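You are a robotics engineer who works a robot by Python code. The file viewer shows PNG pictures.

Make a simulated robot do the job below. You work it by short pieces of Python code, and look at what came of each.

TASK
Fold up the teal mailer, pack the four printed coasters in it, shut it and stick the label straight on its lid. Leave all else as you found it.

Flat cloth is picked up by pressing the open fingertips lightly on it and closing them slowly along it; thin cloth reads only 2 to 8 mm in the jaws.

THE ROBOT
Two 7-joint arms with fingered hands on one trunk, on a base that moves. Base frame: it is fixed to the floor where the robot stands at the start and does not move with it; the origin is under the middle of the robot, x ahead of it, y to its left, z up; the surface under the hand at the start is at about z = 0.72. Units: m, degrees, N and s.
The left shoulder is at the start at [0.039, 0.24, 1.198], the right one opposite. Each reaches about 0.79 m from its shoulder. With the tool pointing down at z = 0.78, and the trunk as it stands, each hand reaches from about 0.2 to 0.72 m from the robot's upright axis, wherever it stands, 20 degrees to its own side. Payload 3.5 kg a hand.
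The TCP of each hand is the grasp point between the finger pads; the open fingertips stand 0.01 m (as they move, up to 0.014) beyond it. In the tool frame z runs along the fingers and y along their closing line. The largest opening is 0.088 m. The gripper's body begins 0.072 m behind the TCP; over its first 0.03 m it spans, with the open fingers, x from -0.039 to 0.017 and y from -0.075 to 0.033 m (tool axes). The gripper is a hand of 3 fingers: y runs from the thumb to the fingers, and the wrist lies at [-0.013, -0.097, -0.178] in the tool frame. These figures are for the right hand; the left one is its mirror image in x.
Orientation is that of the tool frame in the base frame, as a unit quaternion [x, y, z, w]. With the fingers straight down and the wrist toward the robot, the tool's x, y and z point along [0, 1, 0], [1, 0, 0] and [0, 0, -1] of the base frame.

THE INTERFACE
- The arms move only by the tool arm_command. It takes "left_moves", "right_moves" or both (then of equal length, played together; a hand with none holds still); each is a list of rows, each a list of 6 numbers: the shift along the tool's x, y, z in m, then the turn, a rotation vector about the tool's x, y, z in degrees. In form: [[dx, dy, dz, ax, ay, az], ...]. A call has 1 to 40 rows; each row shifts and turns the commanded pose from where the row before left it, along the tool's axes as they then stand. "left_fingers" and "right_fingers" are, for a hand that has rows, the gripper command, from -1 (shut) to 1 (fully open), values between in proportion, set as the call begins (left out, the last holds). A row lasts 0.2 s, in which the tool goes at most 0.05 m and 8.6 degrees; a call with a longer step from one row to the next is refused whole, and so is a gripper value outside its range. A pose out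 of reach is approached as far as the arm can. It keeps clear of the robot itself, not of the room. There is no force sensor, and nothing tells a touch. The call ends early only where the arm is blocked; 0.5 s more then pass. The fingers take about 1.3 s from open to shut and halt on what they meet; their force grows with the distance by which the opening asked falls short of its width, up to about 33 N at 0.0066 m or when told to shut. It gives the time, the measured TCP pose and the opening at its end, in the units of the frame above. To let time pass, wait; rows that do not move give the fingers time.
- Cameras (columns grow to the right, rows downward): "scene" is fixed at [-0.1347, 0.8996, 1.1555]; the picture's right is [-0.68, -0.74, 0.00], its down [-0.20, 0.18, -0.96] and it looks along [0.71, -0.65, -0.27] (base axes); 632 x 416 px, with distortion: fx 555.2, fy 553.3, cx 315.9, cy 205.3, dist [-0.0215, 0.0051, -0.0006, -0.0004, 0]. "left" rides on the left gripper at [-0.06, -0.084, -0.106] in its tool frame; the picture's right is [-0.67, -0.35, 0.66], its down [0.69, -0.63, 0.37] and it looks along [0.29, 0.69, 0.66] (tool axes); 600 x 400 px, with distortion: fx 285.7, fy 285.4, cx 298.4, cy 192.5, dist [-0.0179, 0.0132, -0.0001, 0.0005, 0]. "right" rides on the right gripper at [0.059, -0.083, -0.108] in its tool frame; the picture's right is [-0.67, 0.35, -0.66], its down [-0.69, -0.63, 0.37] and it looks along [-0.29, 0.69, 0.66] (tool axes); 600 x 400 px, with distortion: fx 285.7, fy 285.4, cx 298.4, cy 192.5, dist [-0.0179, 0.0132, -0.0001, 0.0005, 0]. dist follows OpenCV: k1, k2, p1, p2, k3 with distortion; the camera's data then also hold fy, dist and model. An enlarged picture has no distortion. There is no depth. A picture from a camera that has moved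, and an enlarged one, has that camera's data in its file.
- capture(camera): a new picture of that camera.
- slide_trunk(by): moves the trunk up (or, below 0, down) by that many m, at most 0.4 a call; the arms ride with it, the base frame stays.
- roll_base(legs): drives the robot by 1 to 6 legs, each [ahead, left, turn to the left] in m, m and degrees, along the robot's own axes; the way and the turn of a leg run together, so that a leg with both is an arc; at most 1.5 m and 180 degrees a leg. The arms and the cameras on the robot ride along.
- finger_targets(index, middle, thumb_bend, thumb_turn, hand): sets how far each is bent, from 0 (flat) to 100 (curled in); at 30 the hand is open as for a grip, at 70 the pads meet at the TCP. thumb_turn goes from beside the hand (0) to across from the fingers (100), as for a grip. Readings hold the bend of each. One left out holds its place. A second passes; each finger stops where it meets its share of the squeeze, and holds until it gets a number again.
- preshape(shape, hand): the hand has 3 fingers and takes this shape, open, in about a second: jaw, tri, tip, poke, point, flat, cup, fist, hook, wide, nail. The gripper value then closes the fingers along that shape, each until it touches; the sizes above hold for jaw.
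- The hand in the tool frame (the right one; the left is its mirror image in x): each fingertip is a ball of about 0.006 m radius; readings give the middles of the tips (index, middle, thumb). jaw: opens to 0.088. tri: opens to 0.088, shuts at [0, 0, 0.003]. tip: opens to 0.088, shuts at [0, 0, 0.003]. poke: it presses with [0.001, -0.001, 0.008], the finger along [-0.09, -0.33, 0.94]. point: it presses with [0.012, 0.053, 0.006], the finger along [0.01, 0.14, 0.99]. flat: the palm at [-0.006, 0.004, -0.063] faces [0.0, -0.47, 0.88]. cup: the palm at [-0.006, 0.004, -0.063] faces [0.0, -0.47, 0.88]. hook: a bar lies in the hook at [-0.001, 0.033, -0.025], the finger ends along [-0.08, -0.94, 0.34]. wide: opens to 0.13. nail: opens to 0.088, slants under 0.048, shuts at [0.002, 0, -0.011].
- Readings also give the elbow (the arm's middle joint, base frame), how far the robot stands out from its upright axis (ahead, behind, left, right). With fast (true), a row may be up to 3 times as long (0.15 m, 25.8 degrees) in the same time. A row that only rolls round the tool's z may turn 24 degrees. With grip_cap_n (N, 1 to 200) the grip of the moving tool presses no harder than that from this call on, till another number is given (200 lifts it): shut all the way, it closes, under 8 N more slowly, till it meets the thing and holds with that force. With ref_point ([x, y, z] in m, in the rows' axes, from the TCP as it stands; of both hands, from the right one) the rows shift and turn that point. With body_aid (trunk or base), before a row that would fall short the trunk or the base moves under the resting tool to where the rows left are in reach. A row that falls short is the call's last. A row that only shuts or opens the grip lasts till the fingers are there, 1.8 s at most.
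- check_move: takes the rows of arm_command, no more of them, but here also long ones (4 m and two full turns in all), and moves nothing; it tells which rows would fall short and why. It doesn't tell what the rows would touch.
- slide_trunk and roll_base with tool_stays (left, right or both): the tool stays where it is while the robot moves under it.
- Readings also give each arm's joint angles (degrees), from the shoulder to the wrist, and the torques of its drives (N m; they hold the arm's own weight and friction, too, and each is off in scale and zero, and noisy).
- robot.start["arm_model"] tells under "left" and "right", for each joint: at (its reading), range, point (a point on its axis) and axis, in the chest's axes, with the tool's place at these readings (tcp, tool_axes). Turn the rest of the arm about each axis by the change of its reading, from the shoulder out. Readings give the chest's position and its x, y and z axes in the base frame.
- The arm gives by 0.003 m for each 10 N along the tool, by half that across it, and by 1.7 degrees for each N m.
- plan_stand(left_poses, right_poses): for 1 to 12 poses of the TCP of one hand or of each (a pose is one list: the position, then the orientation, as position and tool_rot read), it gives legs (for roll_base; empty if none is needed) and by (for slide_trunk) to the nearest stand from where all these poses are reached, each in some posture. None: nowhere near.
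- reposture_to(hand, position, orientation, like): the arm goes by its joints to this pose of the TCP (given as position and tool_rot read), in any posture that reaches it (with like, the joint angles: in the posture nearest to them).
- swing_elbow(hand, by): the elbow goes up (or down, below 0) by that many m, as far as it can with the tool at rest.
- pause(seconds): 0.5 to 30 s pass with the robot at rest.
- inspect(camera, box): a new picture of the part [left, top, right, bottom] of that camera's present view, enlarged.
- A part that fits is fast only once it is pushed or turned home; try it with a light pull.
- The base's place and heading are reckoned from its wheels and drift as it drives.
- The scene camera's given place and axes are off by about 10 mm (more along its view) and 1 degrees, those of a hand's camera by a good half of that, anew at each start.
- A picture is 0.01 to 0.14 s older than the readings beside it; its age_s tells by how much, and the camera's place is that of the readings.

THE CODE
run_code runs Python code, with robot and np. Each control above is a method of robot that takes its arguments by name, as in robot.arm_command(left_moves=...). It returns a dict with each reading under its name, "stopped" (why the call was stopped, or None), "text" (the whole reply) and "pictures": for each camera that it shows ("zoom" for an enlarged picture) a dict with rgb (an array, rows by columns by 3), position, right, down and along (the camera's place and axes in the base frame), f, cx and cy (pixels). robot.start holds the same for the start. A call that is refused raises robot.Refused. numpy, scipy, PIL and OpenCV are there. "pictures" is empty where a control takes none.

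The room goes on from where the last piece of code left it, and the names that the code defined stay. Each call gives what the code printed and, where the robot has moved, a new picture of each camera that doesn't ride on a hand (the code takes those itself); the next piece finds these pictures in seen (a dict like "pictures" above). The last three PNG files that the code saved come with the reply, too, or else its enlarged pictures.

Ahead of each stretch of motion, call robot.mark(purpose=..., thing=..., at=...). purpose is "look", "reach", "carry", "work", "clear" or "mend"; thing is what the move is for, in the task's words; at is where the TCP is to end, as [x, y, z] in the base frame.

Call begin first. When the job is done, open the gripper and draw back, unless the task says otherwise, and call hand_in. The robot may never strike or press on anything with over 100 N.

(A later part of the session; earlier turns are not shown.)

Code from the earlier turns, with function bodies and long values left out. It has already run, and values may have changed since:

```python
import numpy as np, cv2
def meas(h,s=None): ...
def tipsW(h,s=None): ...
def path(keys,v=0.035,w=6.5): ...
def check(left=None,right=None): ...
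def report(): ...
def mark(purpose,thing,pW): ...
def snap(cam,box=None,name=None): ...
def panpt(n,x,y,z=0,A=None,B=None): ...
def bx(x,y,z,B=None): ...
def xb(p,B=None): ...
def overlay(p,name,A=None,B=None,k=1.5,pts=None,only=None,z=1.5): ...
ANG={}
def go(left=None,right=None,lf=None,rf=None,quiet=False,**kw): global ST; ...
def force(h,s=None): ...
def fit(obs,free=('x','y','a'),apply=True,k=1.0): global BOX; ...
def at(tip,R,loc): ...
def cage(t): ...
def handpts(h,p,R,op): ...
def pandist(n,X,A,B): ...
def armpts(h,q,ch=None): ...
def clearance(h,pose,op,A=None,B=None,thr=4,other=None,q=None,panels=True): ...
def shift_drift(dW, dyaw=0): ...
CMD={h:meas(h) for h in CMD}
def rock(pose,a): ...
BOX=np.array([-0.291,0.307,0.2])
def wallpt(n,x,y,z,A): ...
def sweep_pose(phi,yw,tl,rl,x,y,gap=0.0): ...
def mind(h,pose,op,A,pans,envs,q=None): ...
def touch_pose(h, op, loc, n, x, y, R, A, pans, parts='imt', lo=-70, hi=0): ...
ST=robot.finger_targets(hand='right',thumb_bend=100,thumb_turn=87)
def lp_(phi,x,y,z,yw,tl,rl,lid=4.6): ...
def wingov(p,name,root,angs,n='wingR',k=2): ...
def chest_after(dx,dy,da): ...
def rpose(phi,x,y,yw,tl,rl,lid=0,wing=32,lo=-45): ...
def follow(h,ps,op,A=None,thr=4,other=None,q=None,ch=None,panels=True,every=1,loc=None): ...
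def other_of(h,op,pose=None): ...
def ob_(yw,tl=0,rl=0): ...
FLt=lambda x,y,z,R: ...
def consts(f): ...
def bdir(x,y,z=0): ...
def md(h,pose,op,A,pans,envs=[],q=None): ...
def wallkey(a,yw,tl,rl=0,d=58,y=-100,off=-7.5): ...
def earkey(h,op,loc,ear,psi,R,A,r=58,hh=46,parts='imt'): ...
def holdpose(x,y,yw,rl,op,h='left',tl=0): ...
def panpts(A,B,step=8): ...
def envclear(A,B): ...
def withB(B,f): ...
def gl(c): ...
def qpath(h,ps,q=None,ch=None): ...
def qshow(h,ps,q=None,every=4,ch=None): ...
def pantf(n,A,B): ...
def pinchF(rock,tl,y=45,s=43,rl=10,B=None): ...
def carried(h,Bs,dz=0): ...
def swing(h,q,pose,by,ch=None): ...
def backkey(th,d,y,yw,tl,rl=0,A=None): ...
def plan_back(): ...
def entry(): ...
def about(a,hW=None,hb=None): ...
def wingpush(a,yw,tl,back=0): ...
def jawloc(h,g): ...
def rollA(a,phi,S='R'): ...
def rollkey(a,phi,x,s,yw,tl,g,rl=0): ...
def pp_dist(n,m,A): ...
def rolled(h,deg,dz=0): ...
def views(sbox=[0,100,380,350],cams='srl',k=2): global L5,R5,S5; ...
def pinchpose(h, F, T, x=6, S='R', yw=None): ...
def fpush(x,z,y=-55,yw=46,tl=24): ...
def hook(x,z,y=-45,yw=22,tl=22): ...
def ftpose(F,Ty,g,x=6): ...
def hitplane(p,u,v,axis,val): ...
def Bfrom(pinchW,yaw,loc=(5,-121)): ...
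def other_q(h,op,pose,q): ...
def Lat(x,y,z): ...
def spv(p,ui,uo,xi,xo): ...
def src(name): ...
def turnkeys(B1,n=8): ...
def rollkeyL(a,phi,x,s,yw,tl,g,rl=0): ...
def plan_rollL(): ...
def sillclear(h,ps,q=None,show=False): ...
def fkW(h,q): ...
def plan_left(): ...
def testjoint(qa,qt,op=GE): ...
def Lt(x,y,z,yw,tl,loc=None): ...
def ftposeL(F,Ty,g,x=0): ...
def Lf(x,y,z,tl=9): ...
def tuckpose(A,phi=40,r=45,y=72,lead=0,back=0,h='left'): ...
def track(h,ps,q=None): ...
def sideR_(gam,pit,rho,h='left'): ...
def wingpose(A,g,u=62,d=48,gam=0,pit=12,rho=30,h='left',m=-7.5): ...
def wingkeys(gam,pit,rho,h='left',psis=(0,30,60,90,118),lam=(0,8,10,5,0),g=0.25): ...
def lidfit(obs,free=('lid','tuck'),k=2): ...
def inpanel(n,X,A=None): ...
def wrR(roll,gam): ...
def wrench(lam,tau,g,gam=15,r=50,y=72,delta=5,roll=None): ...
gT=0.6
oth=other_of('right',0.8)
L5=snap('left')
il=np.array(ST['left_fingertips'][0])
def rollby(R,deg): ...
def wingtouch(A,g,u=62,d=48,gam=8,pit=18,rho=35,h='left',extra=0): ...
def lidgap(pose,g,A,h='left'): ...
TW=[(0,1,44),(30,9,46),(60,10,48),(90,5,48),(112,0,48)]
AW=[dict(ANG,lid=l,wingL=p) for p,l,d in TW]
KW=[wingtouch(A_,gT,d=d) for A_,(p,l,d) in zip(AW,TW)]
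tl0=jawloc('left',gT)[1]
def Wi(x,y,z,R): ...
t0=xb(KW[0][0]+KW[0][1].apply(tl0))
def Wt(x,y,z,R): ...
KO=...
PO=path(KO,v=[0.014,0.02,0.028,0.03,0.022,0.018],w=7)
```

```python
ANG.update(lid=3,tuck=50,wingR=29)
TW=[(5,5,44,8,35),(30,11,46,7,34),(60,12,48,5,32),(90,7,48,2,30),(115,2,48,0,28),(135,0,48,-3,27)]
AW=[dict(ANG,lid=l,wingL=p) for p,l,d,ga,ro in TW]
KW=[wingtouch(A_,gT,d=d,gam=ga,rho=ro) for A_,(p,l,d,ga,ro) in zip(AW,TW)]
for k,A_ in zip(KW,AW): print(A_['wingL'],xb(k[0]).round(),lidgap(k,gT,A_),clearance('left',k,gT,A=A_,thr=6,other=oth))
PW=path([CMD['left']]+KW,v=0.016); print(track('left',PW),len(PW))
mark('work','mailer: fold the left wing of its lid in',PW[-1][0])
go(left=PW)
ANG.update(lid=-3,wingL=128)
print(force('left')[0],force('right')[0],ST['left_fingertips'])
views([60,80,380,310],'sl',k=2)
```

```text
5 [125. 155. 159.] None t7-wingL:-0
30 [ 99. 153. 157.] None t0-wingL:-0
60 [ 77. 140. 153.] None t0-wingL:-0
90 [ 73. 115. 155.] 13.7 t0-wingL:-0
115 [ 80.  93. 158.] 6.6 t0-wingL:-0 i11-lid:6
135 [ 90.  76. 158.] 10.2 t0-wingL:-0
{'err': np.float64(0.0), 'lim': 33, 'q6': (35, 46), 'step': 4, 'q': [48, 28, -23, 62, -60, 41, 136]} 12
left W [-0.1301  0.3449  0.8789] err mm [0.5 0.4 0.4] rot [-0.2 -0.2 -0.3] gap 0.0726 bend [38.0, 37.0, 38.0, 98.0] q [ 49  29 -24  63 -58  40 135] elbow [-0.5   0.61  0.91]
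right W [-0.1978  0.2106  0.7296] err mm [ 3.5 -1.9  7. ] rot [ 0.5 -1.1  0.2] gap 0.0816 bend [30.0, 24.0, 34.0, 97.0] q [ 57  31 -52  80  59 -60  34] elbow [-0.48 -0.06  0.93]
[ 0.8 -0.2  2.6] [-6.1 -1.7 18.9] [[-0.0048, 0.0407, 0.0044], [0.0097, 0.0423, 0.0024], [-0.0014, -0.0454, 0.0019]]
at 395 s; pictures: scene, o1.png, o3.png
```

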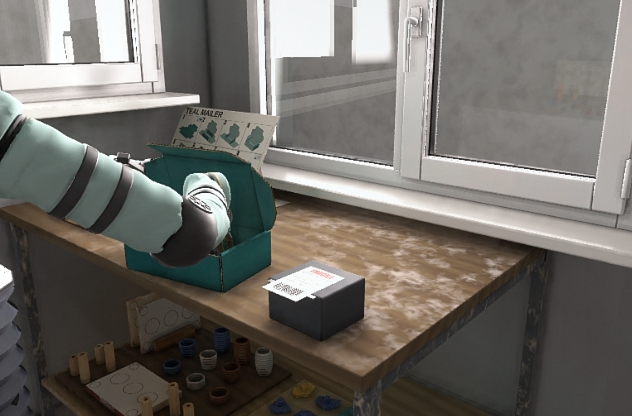

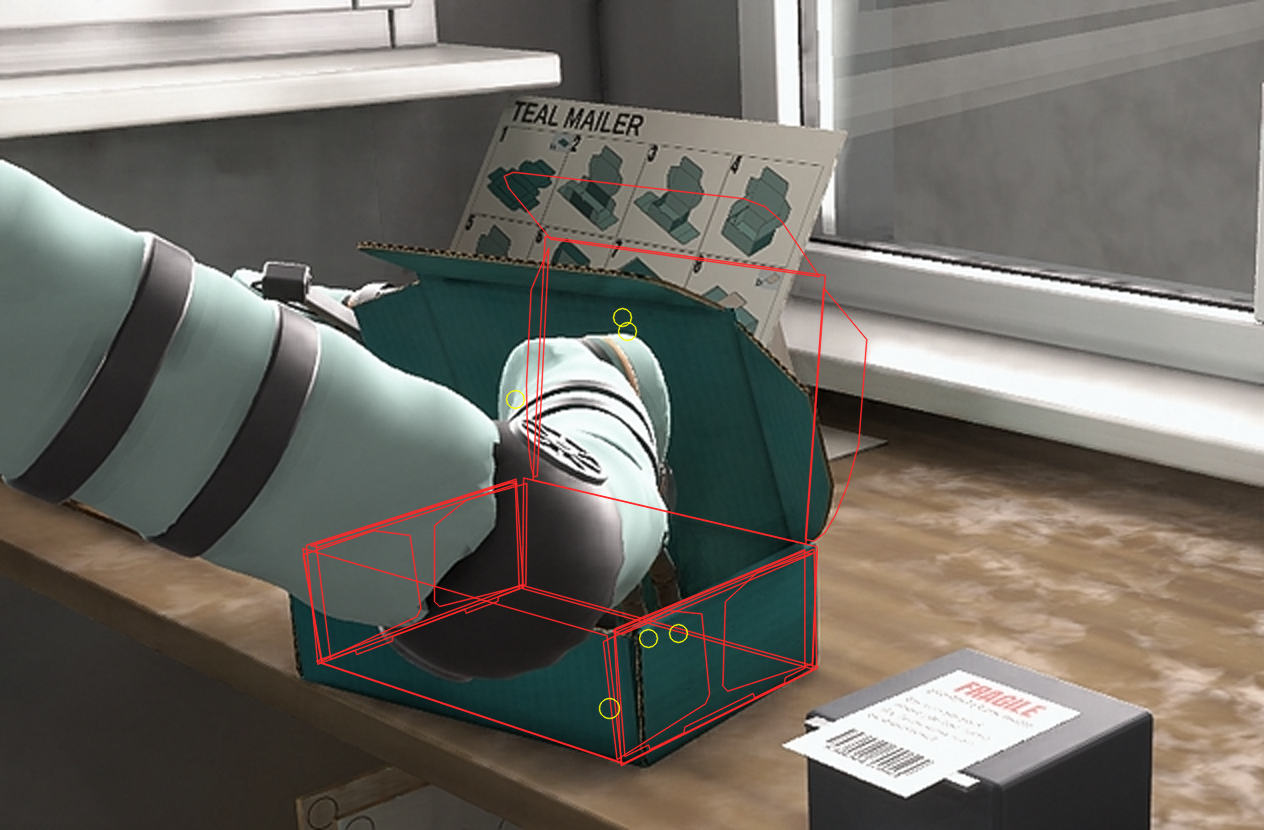

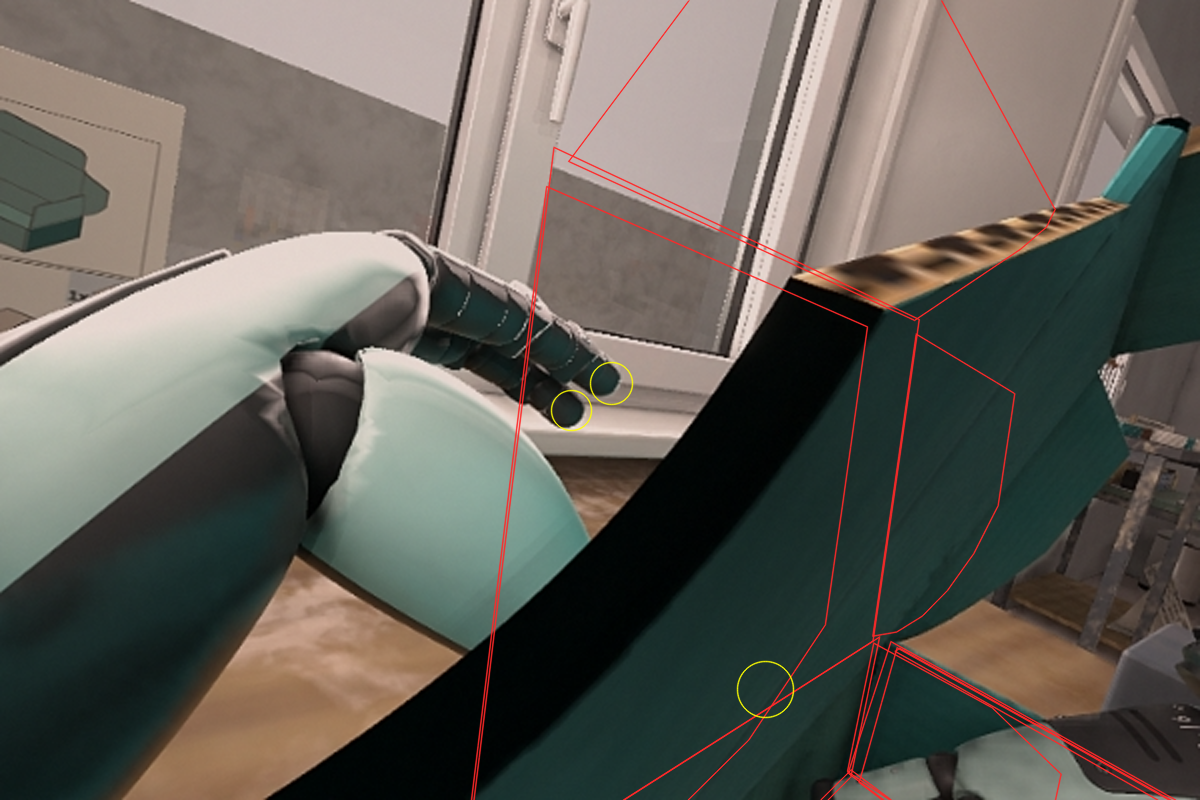

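```python
R5=snap('right')
BOX[:]=[-0.222,0.255,14]; ANG.update(lid=28,wingL=25,back=88)
overlay(R5,'o2.png',k=2,pts=tipsW('right'))
S5=snap('scene',[110,120,300,300]); overlay(S5,'o1.png',k=2)
```

```text
at 395 s; pictures: o2.png, o1.png
```

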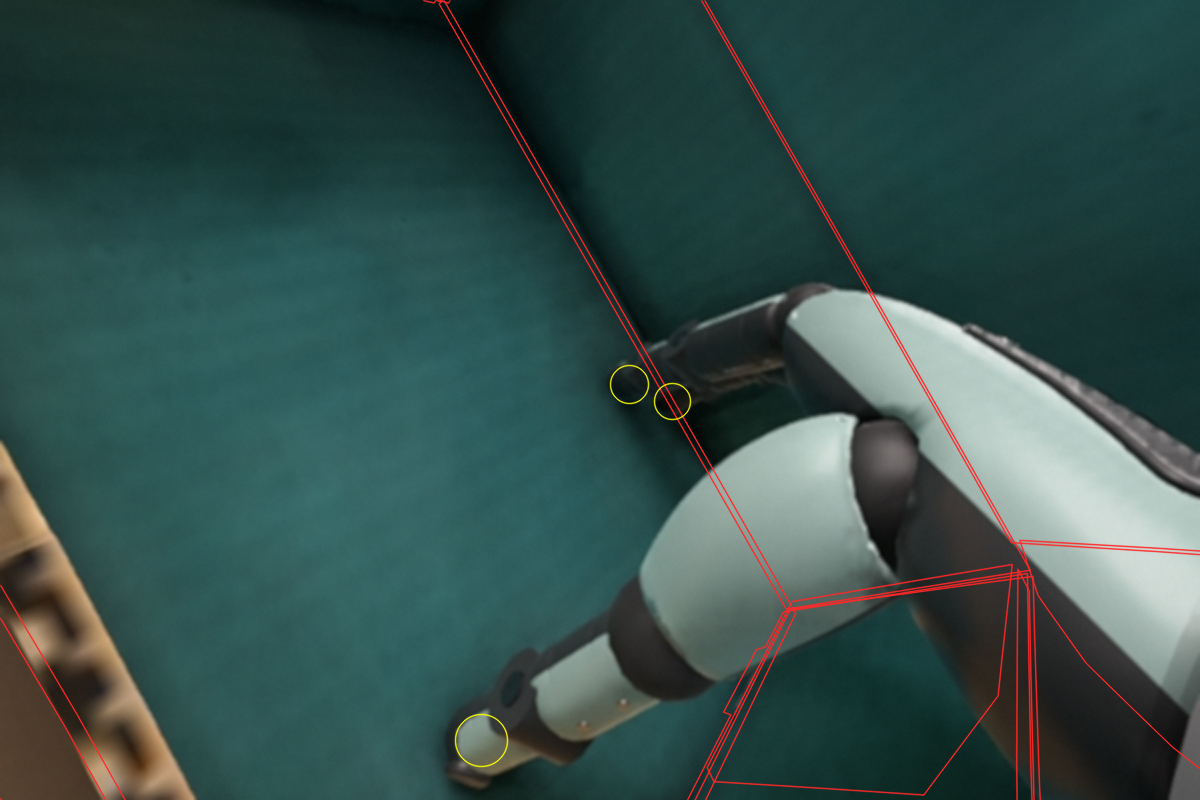

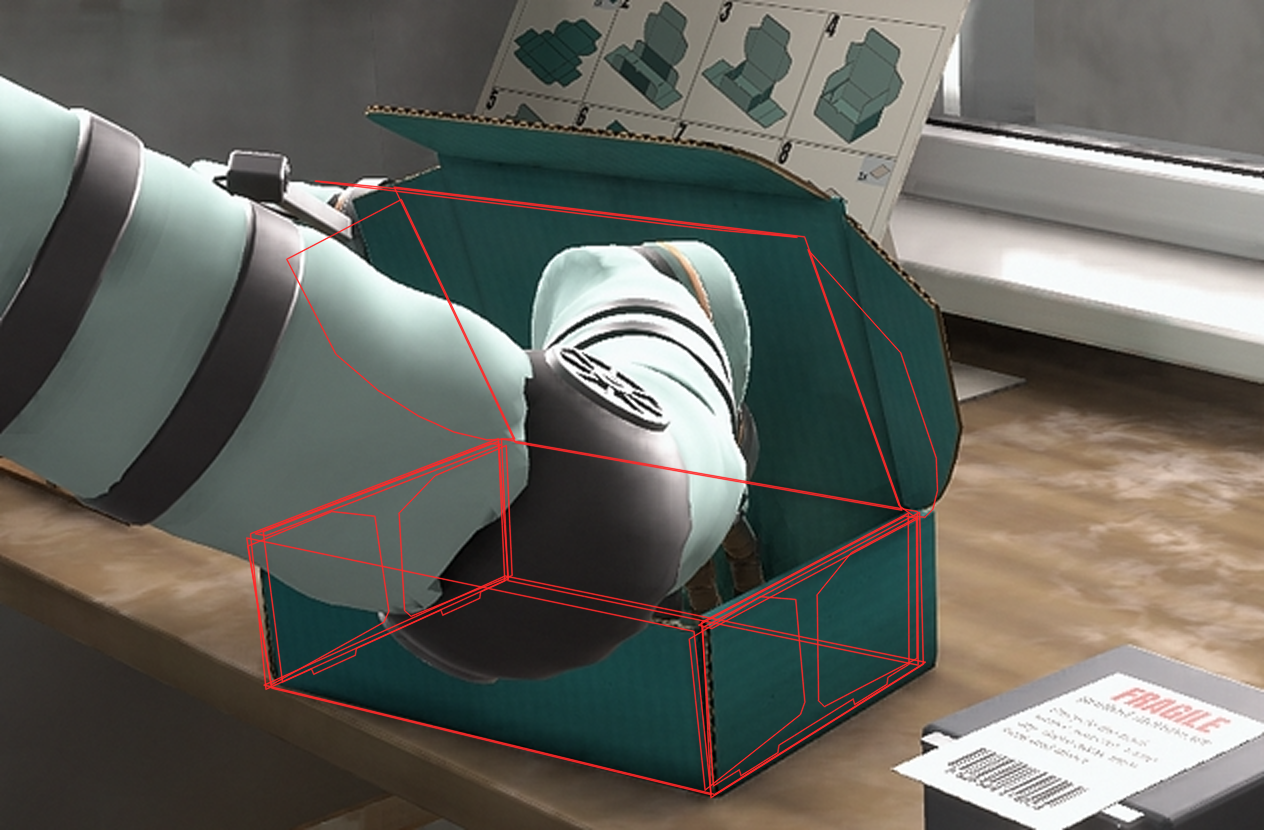

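```python
fit([(S5,'base',(-80,-124.5,-1),(714,795)),(S5,'base',(80,-124.5,-1),(937,662)),(S5,'base',(-80,124,-1),(275,686)),(R5,'base',(78,115,1.5),(476,22)),
     (S5,'lid',(307,-111.5,0),(843,203)),(S5,'lid',(307,111.5,0),(437,154)),(S5,'tuck',(371,90,0),(375,109)),(L5,'wingL',(279,176,0),(838,293)),(L5,'lid',(307,111.5,0),(1172,123)),(L5,'wingL',(300,111.5,0),(1116,202)),(S5,'wingR',(279,-176,0),(940,311))],free=('x','y','a','lid','back','tuck','wingL','wingR'),k=2)
overlay(L5,'o3.png',k=2,pts=tipsW('left')); overlay(S5,'o1.png',k=2)
print(inpanel('lid',tipsW('left')),clearance('left',meas('left'),gT,thr=20),[xb(t).round() for t in tipsW('right')])
```

```text
Traceback (most recent call last):
  File "code219", line 1, in <module>
    fit([(S5,'base',(-80,-124.5,-1),(714,795)),(S5,'base',(80,-124.5,-1),(937,662)),(S5,'base',(-80,124,-1),(275,686)),(R5,'base',(78,115,1.5),(476,22)),
    ~~~^^^^^^^^^^^^^^^^^^^^^^^^^^^^^^^^^^^^^^^^^^^^^^^^^^^^^^^^^^^^^^^^^^^^^^^^^^^^^^^^^^^^^^^^^^^^^^^^^^^^^^^^^^^^^^^^^^^^^^^^^^^^^^^^^^^^^^^^^^^^^^^^^^
ValueError: Residuals are not finite in the initial point.
at 395 s; pictures: none, as the robot has not moved
```

```python
BOX[:]=[-0.217,0.257,14]; ANG.update(lid=19,wingL=8,back=88,tuck=50)
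obsS=[(S5,'base',(-80,-124.5,-1),(714,795)),(S5,'base',(80,-124.5,-1),(937,662)),(S5,'base',(-80,124,-1),(275,686)),(R5,'base',(78,115,1.5),(476,22)),
     (S5,'lid',(307,-111.5,0),(843,203)),(S5,'lid',(307,111.5,0),(437,154)),(S5,'tuck',(371,90,0),(375,109)),(S5,'wingR',(279,-176,0),(940,311))]
fit(obsS,free=('x','y','a','lid','tuck','wingR'),k=2)
try: fit(obsS+[(L5,'wingL',(279,176,0),(838,293)),(L5,'lid',(307,111.5,0),(1172,123)),(L5,'wingL',(300,111.5,0),(1116,202))],free=('x','y','a','lid','tuck','wingL','wingR'),k=2)
except Exception as e: print(e)
overlay(L5,'o3.png',k=2,pts=tipsW('left')); overlay(S5,'o1.png',k=2)
print(inpanel('lid',tipsW('left')),clearance('left',meas('left'),gT,thr=20),[xb(t).round() for t in tipsW('right')])
```

```text
{'x': -215.2, 'y': 257.2, 'a': 12.6, 'lid': 20.3, 'tuck': 42.1, 'wingR': 22.8} res mm [[1.6, 0.3], [-0.5, 1.2], [-0.1, -2.4], [-1.9, -0.3], [-2.1, 1.0], [1.3, 1.5], [2.2, 0.7], [-0.3, -0.6]]
{'x': -218.2, 'y': 254.7, 'a': 13.0, 'lid': 18.7, 'tuck': 45.0, 'wingL': 3.7, 'wingR': 25.1} res mm [[1.8, 1.8], [-0.9, 2.3], [-1.8, -0.4], [-5.0, 0.1], [-0.1, -0.4], [2.4, 0.3], [3.2, 0.9], [-0.6, -1.3], [-4.8, 5.2], [0.3, 3.7], [-0.2, 3.4]]
[[236.3  51.6 -83.4]
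 [223.3  55.8 -88.7]
 [219.   78.8  -3.4]] t0-lid:0 t8-wingL:11 wrist-wingL:4 cam-wingL:4 [array([ 53., -23.,   8.]), array([ 68., -35.,   9.]), array([-38., -67.,   7.])]
at 395 s; pictures: o3.png, o1.png
```

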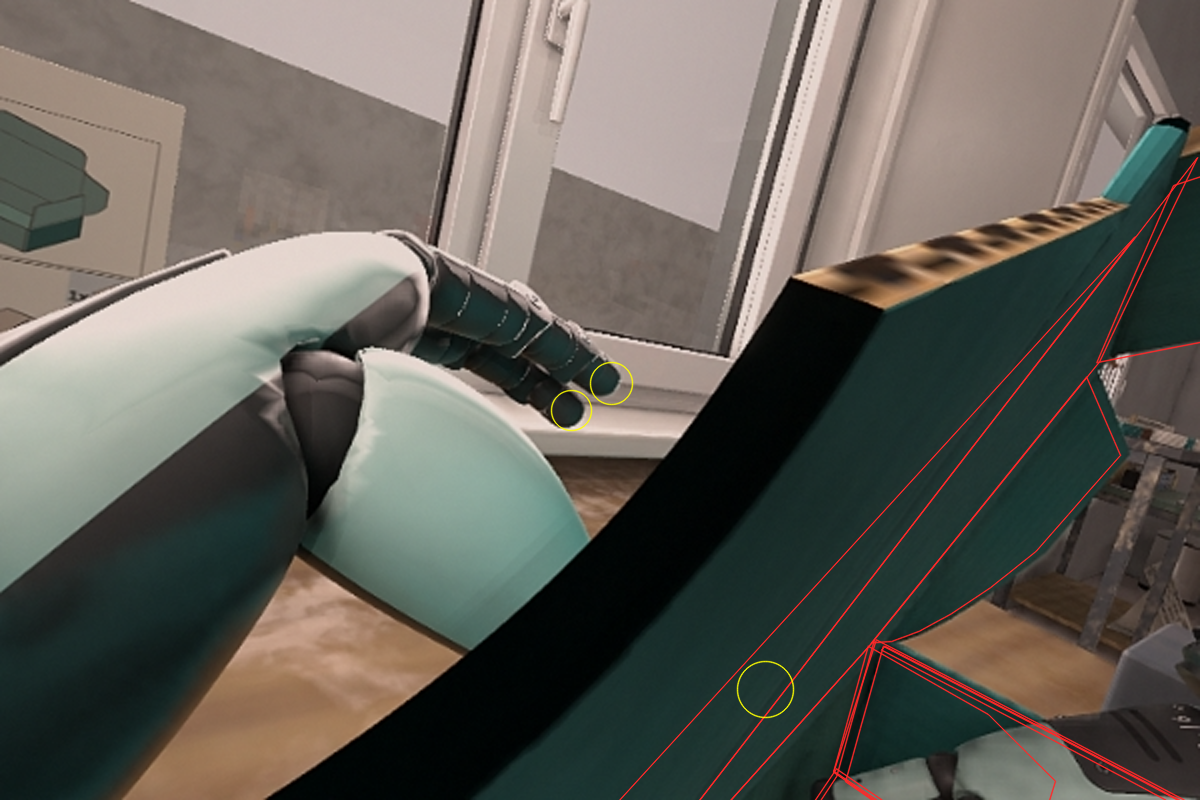

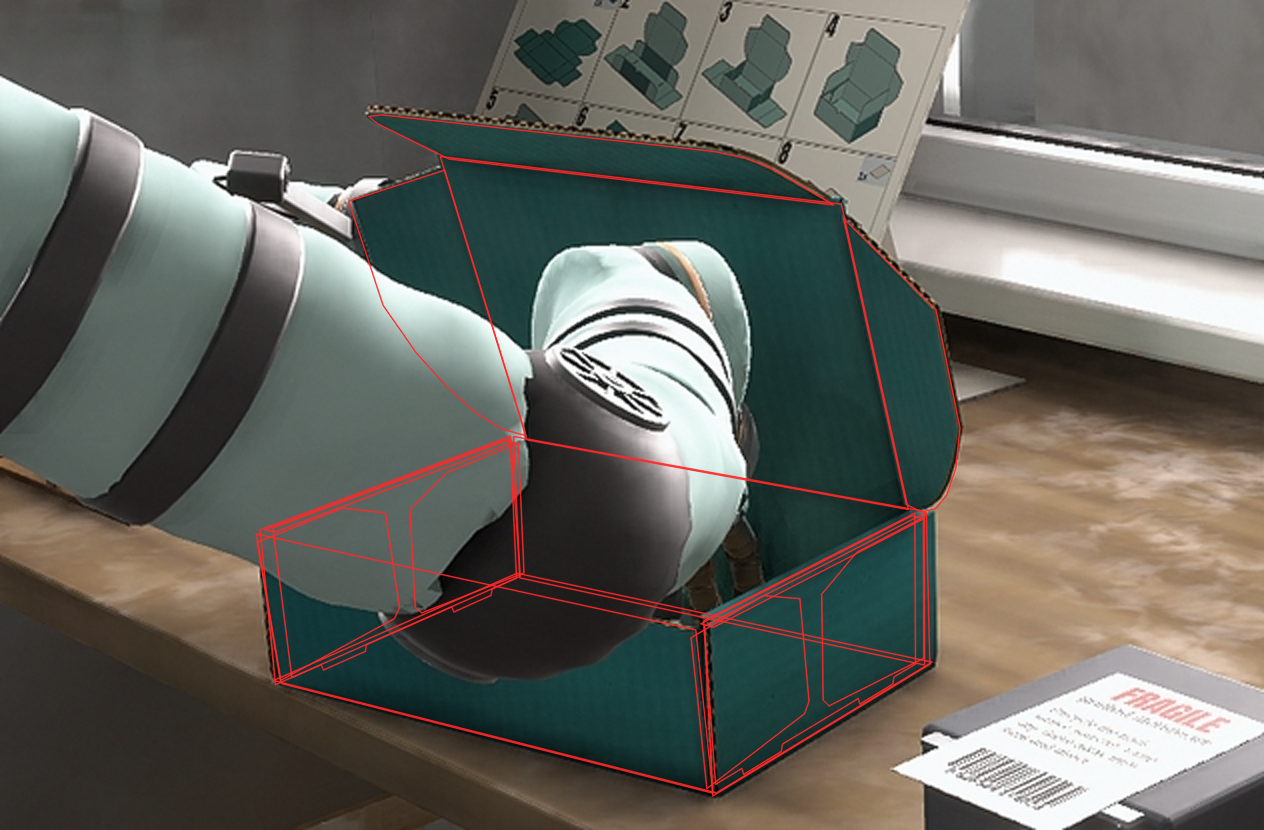

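```python
BOX[:]=[-0.2168,0.256,12.9]; ANG.update(back=87,lid=19,tuck=47,wingL=4,wingR=25)
HP2=holdpose(20,36,20,0,1.0,h='right',tl=0)[0]
A_r=dict(ANG,lid=3)
print(clearance('right',HP2,1.0,A=A_r,thr=15))
qr=qpath('right',path([CMD['right'],HP2]))[-1][0]; oth=other_q('right',1.0,HP2,qr); print(np.round(qr))
TW=[(5,4,50,40,15,35),(18,17,50,40,15,35),(38,21,51,42,13,34),(62,17,53,45,8,32),(90,7,56,47,3,30),(115,2,60,48,0,28),(135,0,62,48,-3,27)]
AW=[dict(ANG,lid=l,wingL=p) for p,l,*_ in TW]
KW=[wingtouch(A_,gT,u=u,d=d,gam=ga,rho=ro) for A_,(p,l,u,d,ga,ro) in zip(AW,TW)]
for k,A_ in zip(KW,AW): print(A_['wingL'],xb(k[0]+k[1].apply(tl0)).round(),lidgap(k,gT,A_),clearance('left',k,gT,A=A_,thr=8,other=oth),'| R:',md('right',HP2,1.0,A_,['wingL','lid','tuck']))
A_=dict(ANG,lid=0,wingL=156); kE=wingtouch(A_,-0.25,gam=-4,rho=27); print(clearance('left',kE,-0.25,A=A_,thr=8,other=oth),md('right',HP2,1.0,A_,['wingL','lid']))
pc,Rc=CMD['left']; tc=xb(pc+Rc.apply(tl0)); t0=xb(KW[0][0]+KW[0][1].apply(tl0)); print(tc.round(),t0.round())
KO=[CMD['left'],Wt(tc[0]+5,tc[1]+35,tc[2]-2,Rc),Wt(tc[0]+22,t0[1]-6,tc[2]-8,sideR_(4,18,31)),Wt(t0[0]+6,t0[1],t0[2],KW[0][1])]
PO=path(KO,v=0.016)
follow('left',PO,gT,A=[dict(ANG,lid=l) for l in np.interp(np.arange(len(PO)),[0,3,len(PO)-2],[18,13,3])],thr=8,loc=tl0)
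print(track('left',PO+path([KO[-1]]+KW)))
```

```text
t0-base:2 t-table:5 i0-base:1 i0-back:8 i-table:4 m0-base:0 m5-back:-0 m-table:3
[ 62.  18. -54.  71.  52. -65.  46.]
5 [ 89. 152. 125.] None t7-wingL:-0 | R: [61, 17, 82]
18 [ 66. 152. 122.] None t0-wingL:-0 | R: [60, 17, 40]
38 [ 48. 149. 117.] None t0-wingL:-0 | R: [60, 17, 27]
62 [ 35. 139. 117.] None t0-wingL:-0 | R: [60, 17, 40]
90 [ 33. 118. 127.] 16.5 t0-wingL:-1 | R: [50, 17, 73]
115 [ 38.  98. 135.] 9.0 t0-wingL:-0 i11-lid:8 | R: [37, 17, 89]
135 [ 47.  83. 138.] 12.6 t0-wingL:-0 | R: [31, 17, 95]
t0-wingL:-0 i0-lid:2 i15-wingL:5 [30, 17]
[ 68.  77. 140.] [ 89. 152. 125.]
0 [ 69  88 139] [ 48  30 -24  63 -58  41 135]  t0-lid:-5 t7-wingL:3
1 [ 70 100 138] [ 47  31 -23  62 -57  42 134]  t0-lid:-5 t3-wingL:-2
2 [ 73 112 138] [ 47  32 -23  62 -57  44 133]  t0-lid:-5 t0-wingL:-5
3 [ 78 125 136] [ 46  33 -21  63 -57  43 132]  t0-wingL:-1
4 [ 85 138 134] [ 43  33 -19  65 -56  39 132]  t0-wingL:3
5 [ 90 146 132] [ 40  32 -17  69 -56  33 132]  t0-wingL:5
6 [ 93 151 128] [ 37  31 -15  72 -56  27 132]  t8-wingL:4
7 [ 95 152 125] [ 35  29 -13  75 -57  21 132]  t8-wingL:4
{'err': np.float64(0.0), 'lim': 26, 'q6': (16, 44), 'step': 6, 'q': [42, 33, -27, 76, -56, 25, 144]}
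at 395 s; pictures: none, as the robot has not moved
```

```python
HP2=holdpose(18,36,20,0,1.0,h='right',tl=0)[0]
pR,RR=CMD['right']
KR=[CMD['right'],(pR+[0,0,0.017]+bdir(-3,2),RR),(HP2[0]+[0,0,0.008]+bdir(-4,-8),HP2[1]),(HP2[0]+[0,0,0.001],HP2[1]),(HP2[0]-[0,0,0.014],HP2[1])]
PR=[CMD['right']]*5+path(KR,v=[0.009,0.022,0.008,0.005])
mark('mend','mailer: hold it nearer the left wing and start that fold again',PO[-1][0])
go(left=PO,right=PR)
ANG.update(lid=3)
print(force('right')[0],[xb(t).round() for t in tipsW('right')])
views([110,110,300,300],'srl',k=2)
```

```text
left W [-0.1256  0.4363  0.8679] err mm [-0.2  0.1 -0.2] rot [-0.1  0.2 -0. ] gap 0.0721 bend [38.0, 37.0, 38.0, 98.0] q [ 35  29 -13  76 -58  21 133] elbow [-0.56  0.63  0.87]
right W [-0.2063  0.2958  0.7297] err mm [ 1.   0.7 11.1] rot [ 0.5 -1.7 -0.2] gap 0.0851 bend [31.0, 31.0, 29.0, 97.0] q [ 61  18 -54  73  50 -64  46] elbow [-0.46  0.    0.93]
[-6.6 -3.5 30.6] [array([63., 58.,  8.]), array([68., 43.,  8.]), array([-29.,  19.,   7.])]
at 398 s; pictures: scene, o1.png, o2.png, o3.png
```

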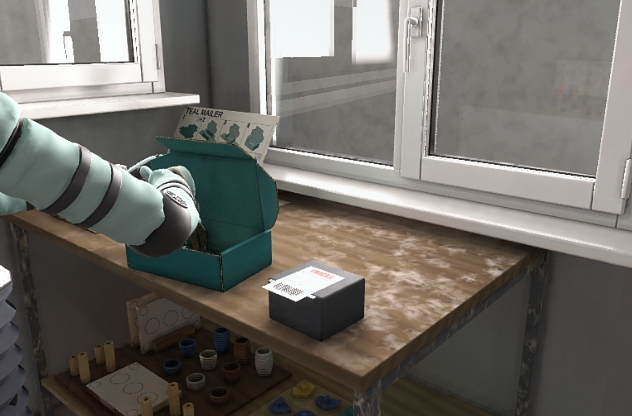

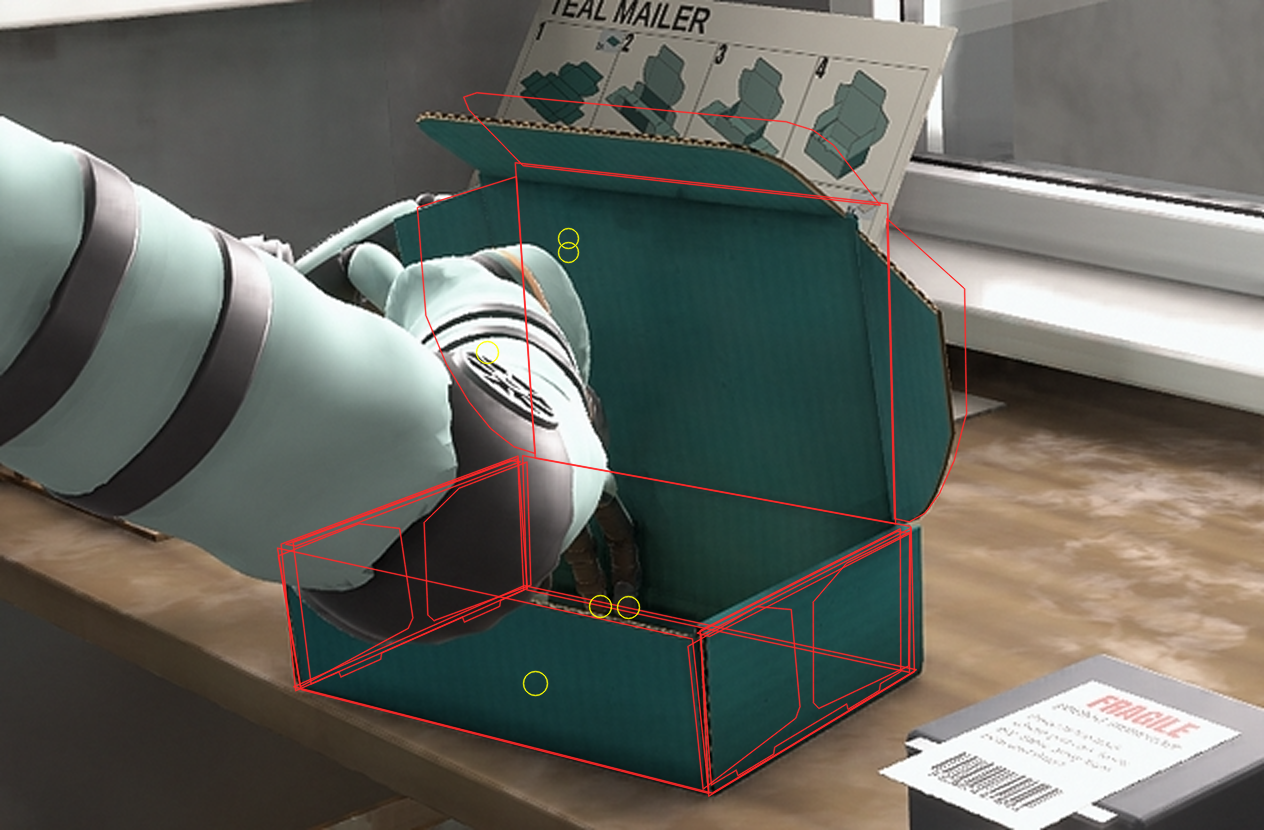

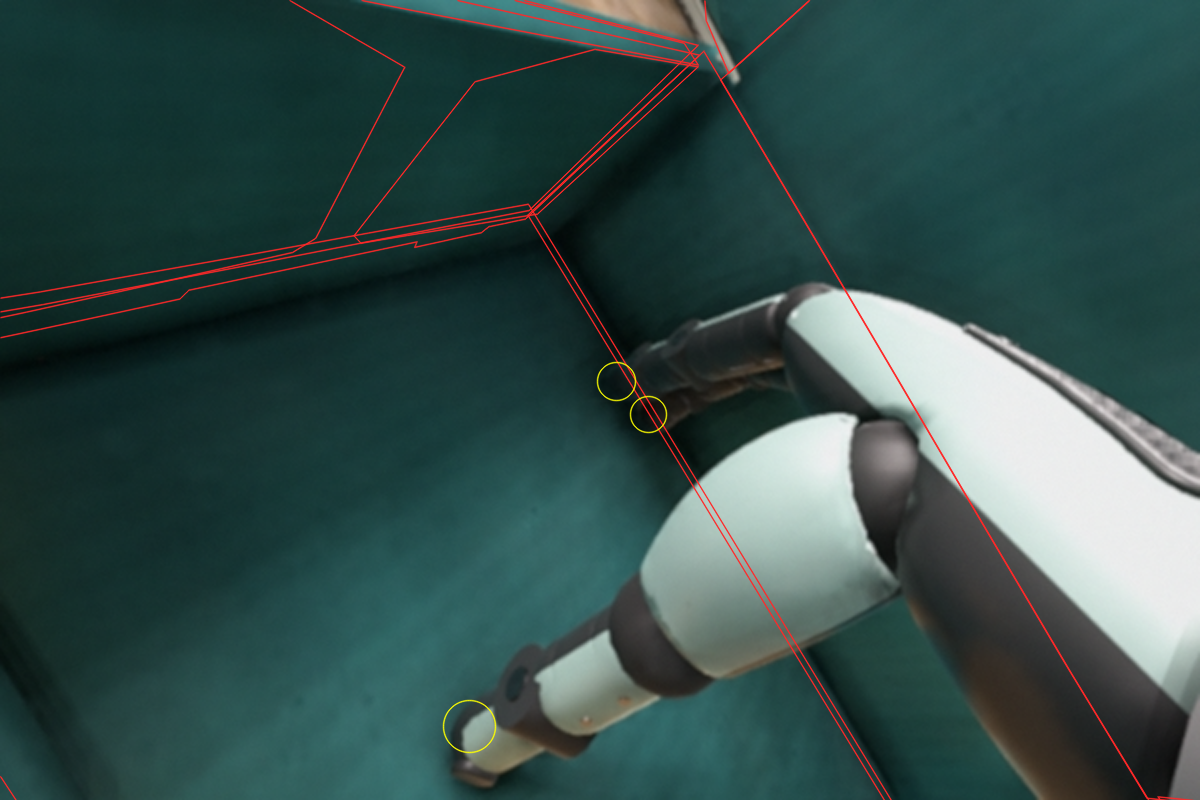

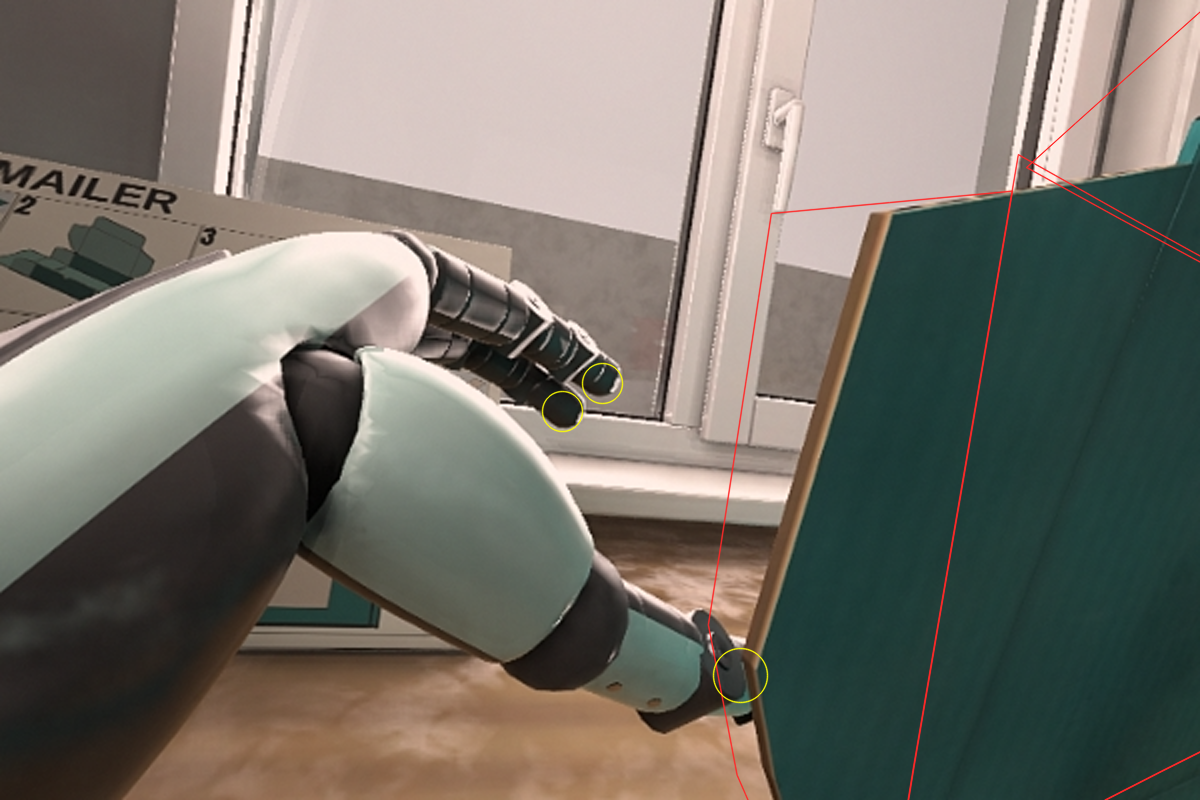

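```python
ANG.update(lid=12,back=86)
obsS=[(S5,'base',(-80,-124.5,-1),(711,793)),(S5,'base',(80,-124.5,-1),(923,670)),(S5,'base',(-80,124,-1),(299,689)),(R5,'base',(78,115,1.5),(551,240)),(R5,'lid',(152.5,111.5,1.5),(737,83)),
     (S5,'lid',(307,-111.5,0),(853,210)),(S5,'tuck',(371,90,0),(425,117)),(S5,'wingR',(279,-176,0),(940,312)),(L5,'wingL',(279,176,0),(880,213)),(L5,'wingL',(300,111.5,0),(1180,165)),(L5,'wingL',(222,176,0),(750,660))]
fit(obsS,free=('x','y','a','lid','tuck','wingL','wingR','back'),k=2)
overlay(L5,'o3.png',k=2,pts=tipsW('left')); overlay(R5,'o2.png',k=2)
print(inpanel('wingL',tipsW('left')[2]))
```

```text
{'x': -213.7, 'y': 256.4, 'a': 11.8, 'lid': 8.6, 'tuck': 45.7, 'wingL': 1.9, 'wingR': 23.1, 'back': 91.2} res mm [[0.7, 2.2], [0.1, 2.2], [-0.2, -1.1], [-0.2, -4.4], [-4.0, 1.0], [0.2, 4.2], [2.7, 1.1], [0.2, 0.5], [0.6, -0.2], [0.2, 2.5], [-0.3, -0.4]]
[199.1 152.  -19.4]
at 398 s; pictures: o3.png, o2.png
```

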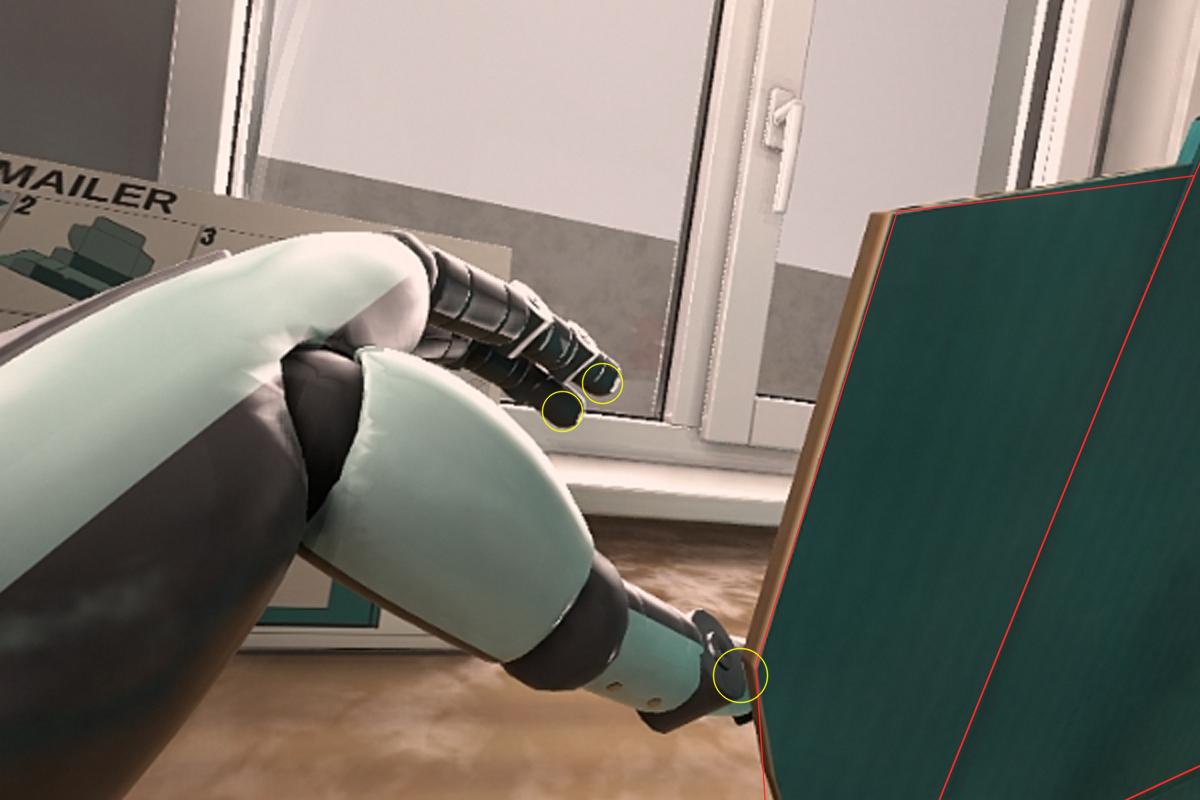

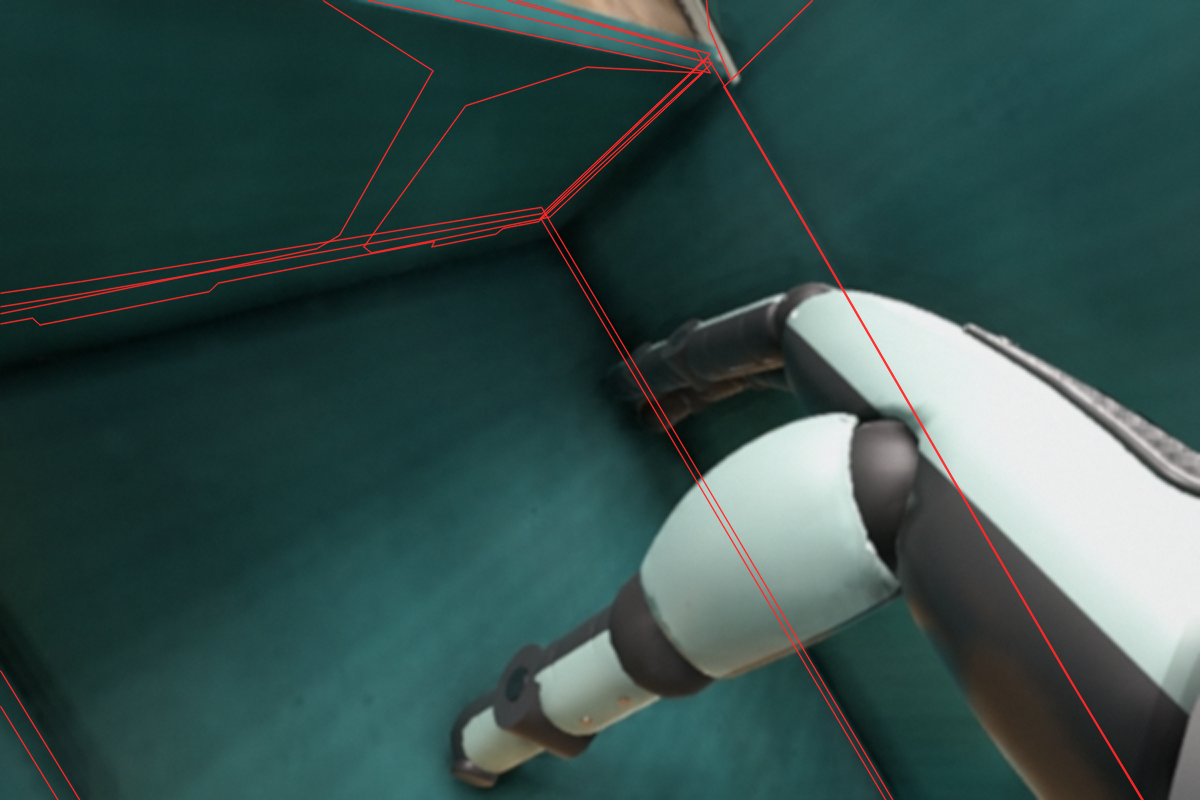

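```python
ANG.update(back=90,lid=9.8)
oth=other_of('right',1.0)
def plough(TW,h='left'):
    n='wingL' if h=='left' else 'wingR'
    AW=[dict(ANG,lid=l,**{n:p}) for p,l,*_ in TW]
    KW=[wingtouch(A_,gT,u=u,d=d,gam=ga,rho=ro,pit=pi,h=h) for A_,(p,l,u,d,ga,ro,pi) in zip(AW,TW)]
    return KW,AW
for ga,ro,pi in ((45,50,10),(45,60,8),(35,50,10)):
    TW=[(2,9,54,46,ga,ro,pi),(16,15,54,45,ga,ro,pi),(36,15,55,46,ga-3,ro,pi),(62,11,56,47,ga*0.6,ro-8,pi+2),(90,4,58,48,10,34,16),(115,-2,60,48,0,28,18),(135,-6,62,48,-3,27,18)]
    KW,AW=plough(TW)
    print(ga,ro,pi,track('left',path([CMD['left']]+KW)))
    for k,A_ in zip(KW,AW): print('  ',A_['wingL'],xb(k[0]+k[1].apply(tl0)).round(),lidgap(k,gT,A_),clearance('left',k,gT,A=A_,thr=8,other=oth))
print(xb(CMD['left'][0]+CMD['left'][1].apply(tl0)).round())
```

```text
45 50 10 {'err': np.float64(0.0), 'lim': 20, 'q6': (13, 28), 'step': 8, 'q': [43, 31, -25, 73, -59, 29, 144]}
   2 [ 94. 158. 131.] None t9-wingL:-0
   16 [ 69. 159. 128.] None t8-wingL:-0
   36 [ 45. 153. 122.] None t5-wingL:-0
   62 [ 31. 140. 122.] None t0-wingL:-1
   90 [ 28. 119. 129.] None t0-wingL:-0
   115 [ 35.  98. 136.] 7.9 t0-wingL:-0 i11-lid:7
   135 [ 47.  83. 140.] 10.0 t0-wingL:-0 i15-lid:8
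45 60 8 {'err': np.float64(0.0), 'lim': 19, 'q6': (19, 31), 'step': 11, 'q': [43, 30, -23, 73, -63, 30, 145]}
   2 [ 96. 158. 132.] None t9-wingL:-0
   16 [ 70. 160. 128.] None t8-wingL:-0
   36 [ 45. 153. 122.] None t5-wingL:-0
   62 [ 31. 140. 122.] None t0-wingL:-1
   90 [ 28. 119. 129.] None t0-wingL:-0
   115 [ 35.  98. 136.] 7.9 t0-wingL:-0 i11-lid:7
   135 [ 47.  83. 140.] 10.0 t0-wingL:-0 i15-lid:8
35 50 10 {'err': np.float64(0.0), 'lim': 27, 'q6': (18, 28), 'step': 10, 'q': [43, 32, -26, 73, -58, 28, 143]}
   2 [ 87. 158. 130.] None t8-wingL:-0
   16 [ 64. 158. 126.] None t7-wingL:-0
   36 [ 45. 153. 122.] None t0-wingL:-0
   62 [ 31. 140. 122.] None t0-wingL:-1
   90 [ 28. 119. 129.] None t0-wingL:-0
   115 [ 35.  98. 136.] 7.9 t0-wingL:-0 i11-lid:7
   135 [ 47.  83. 140.] 10.0 t0-wingL:-0 i15-lid:8
[ 89. 154. 125.]
at 398 s; pictures: none, as the robot has not moved
```

```python
for n in ['plough','wingtouch','Wt','sideR_','go','path','retime','views','overlay','follow','clearance','force','holdpose','touch_pose','fit','lidfit']:
    try:
        src(n)
    except Exception as e:
        print(n,'ERR',e)
report()
print(BOX,ANG)
```

```text
left W [-0.1256  0.4363  0.8679] err mm [-0.2  0.1 -0.2] rot [-0.1  0.2 -0. ] gap 0.0721 bend [38.0, 37.0, 38.0, 98.0] q [ 35  29 -13  76 -58  21 133] elbow [-0.56  0.63  0.87]
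right W [-0.2063  0.2958  0.7297] err mm [ 1.   0.7 11.1] rot [ 0.5 -1.7 -0.2] gap 0.0851 bend [31.0, 31.0, 29.0, 97.0] q [ 61  18 -54  73  50 -64  46] elbow [-0.46  0.    0.93]
[-0.21367651  0.25636564 11.76429058] {'pitch': 0, 'back': 90, 'lid': 9.8, 'front': np.float64(85.53450896483079), 'wingR': np.float64(23.121274784076135), 'earFR': 92, 'rock': 0, 'rollL': 0, 'rollR': 0, 'earBR': 92, 'sideR': 90, 'spR': 88, 'inR': 92, 'earFL': 90, 'earBL': 90, 'sideL': 90, 'spL': 88, 'inL': 92, 'tuck': np.float64(45.73644104626705), 'wingL': np.float64(1.9285095564106856)}
at 398 s; pictures: none, as the robot has not moved
```

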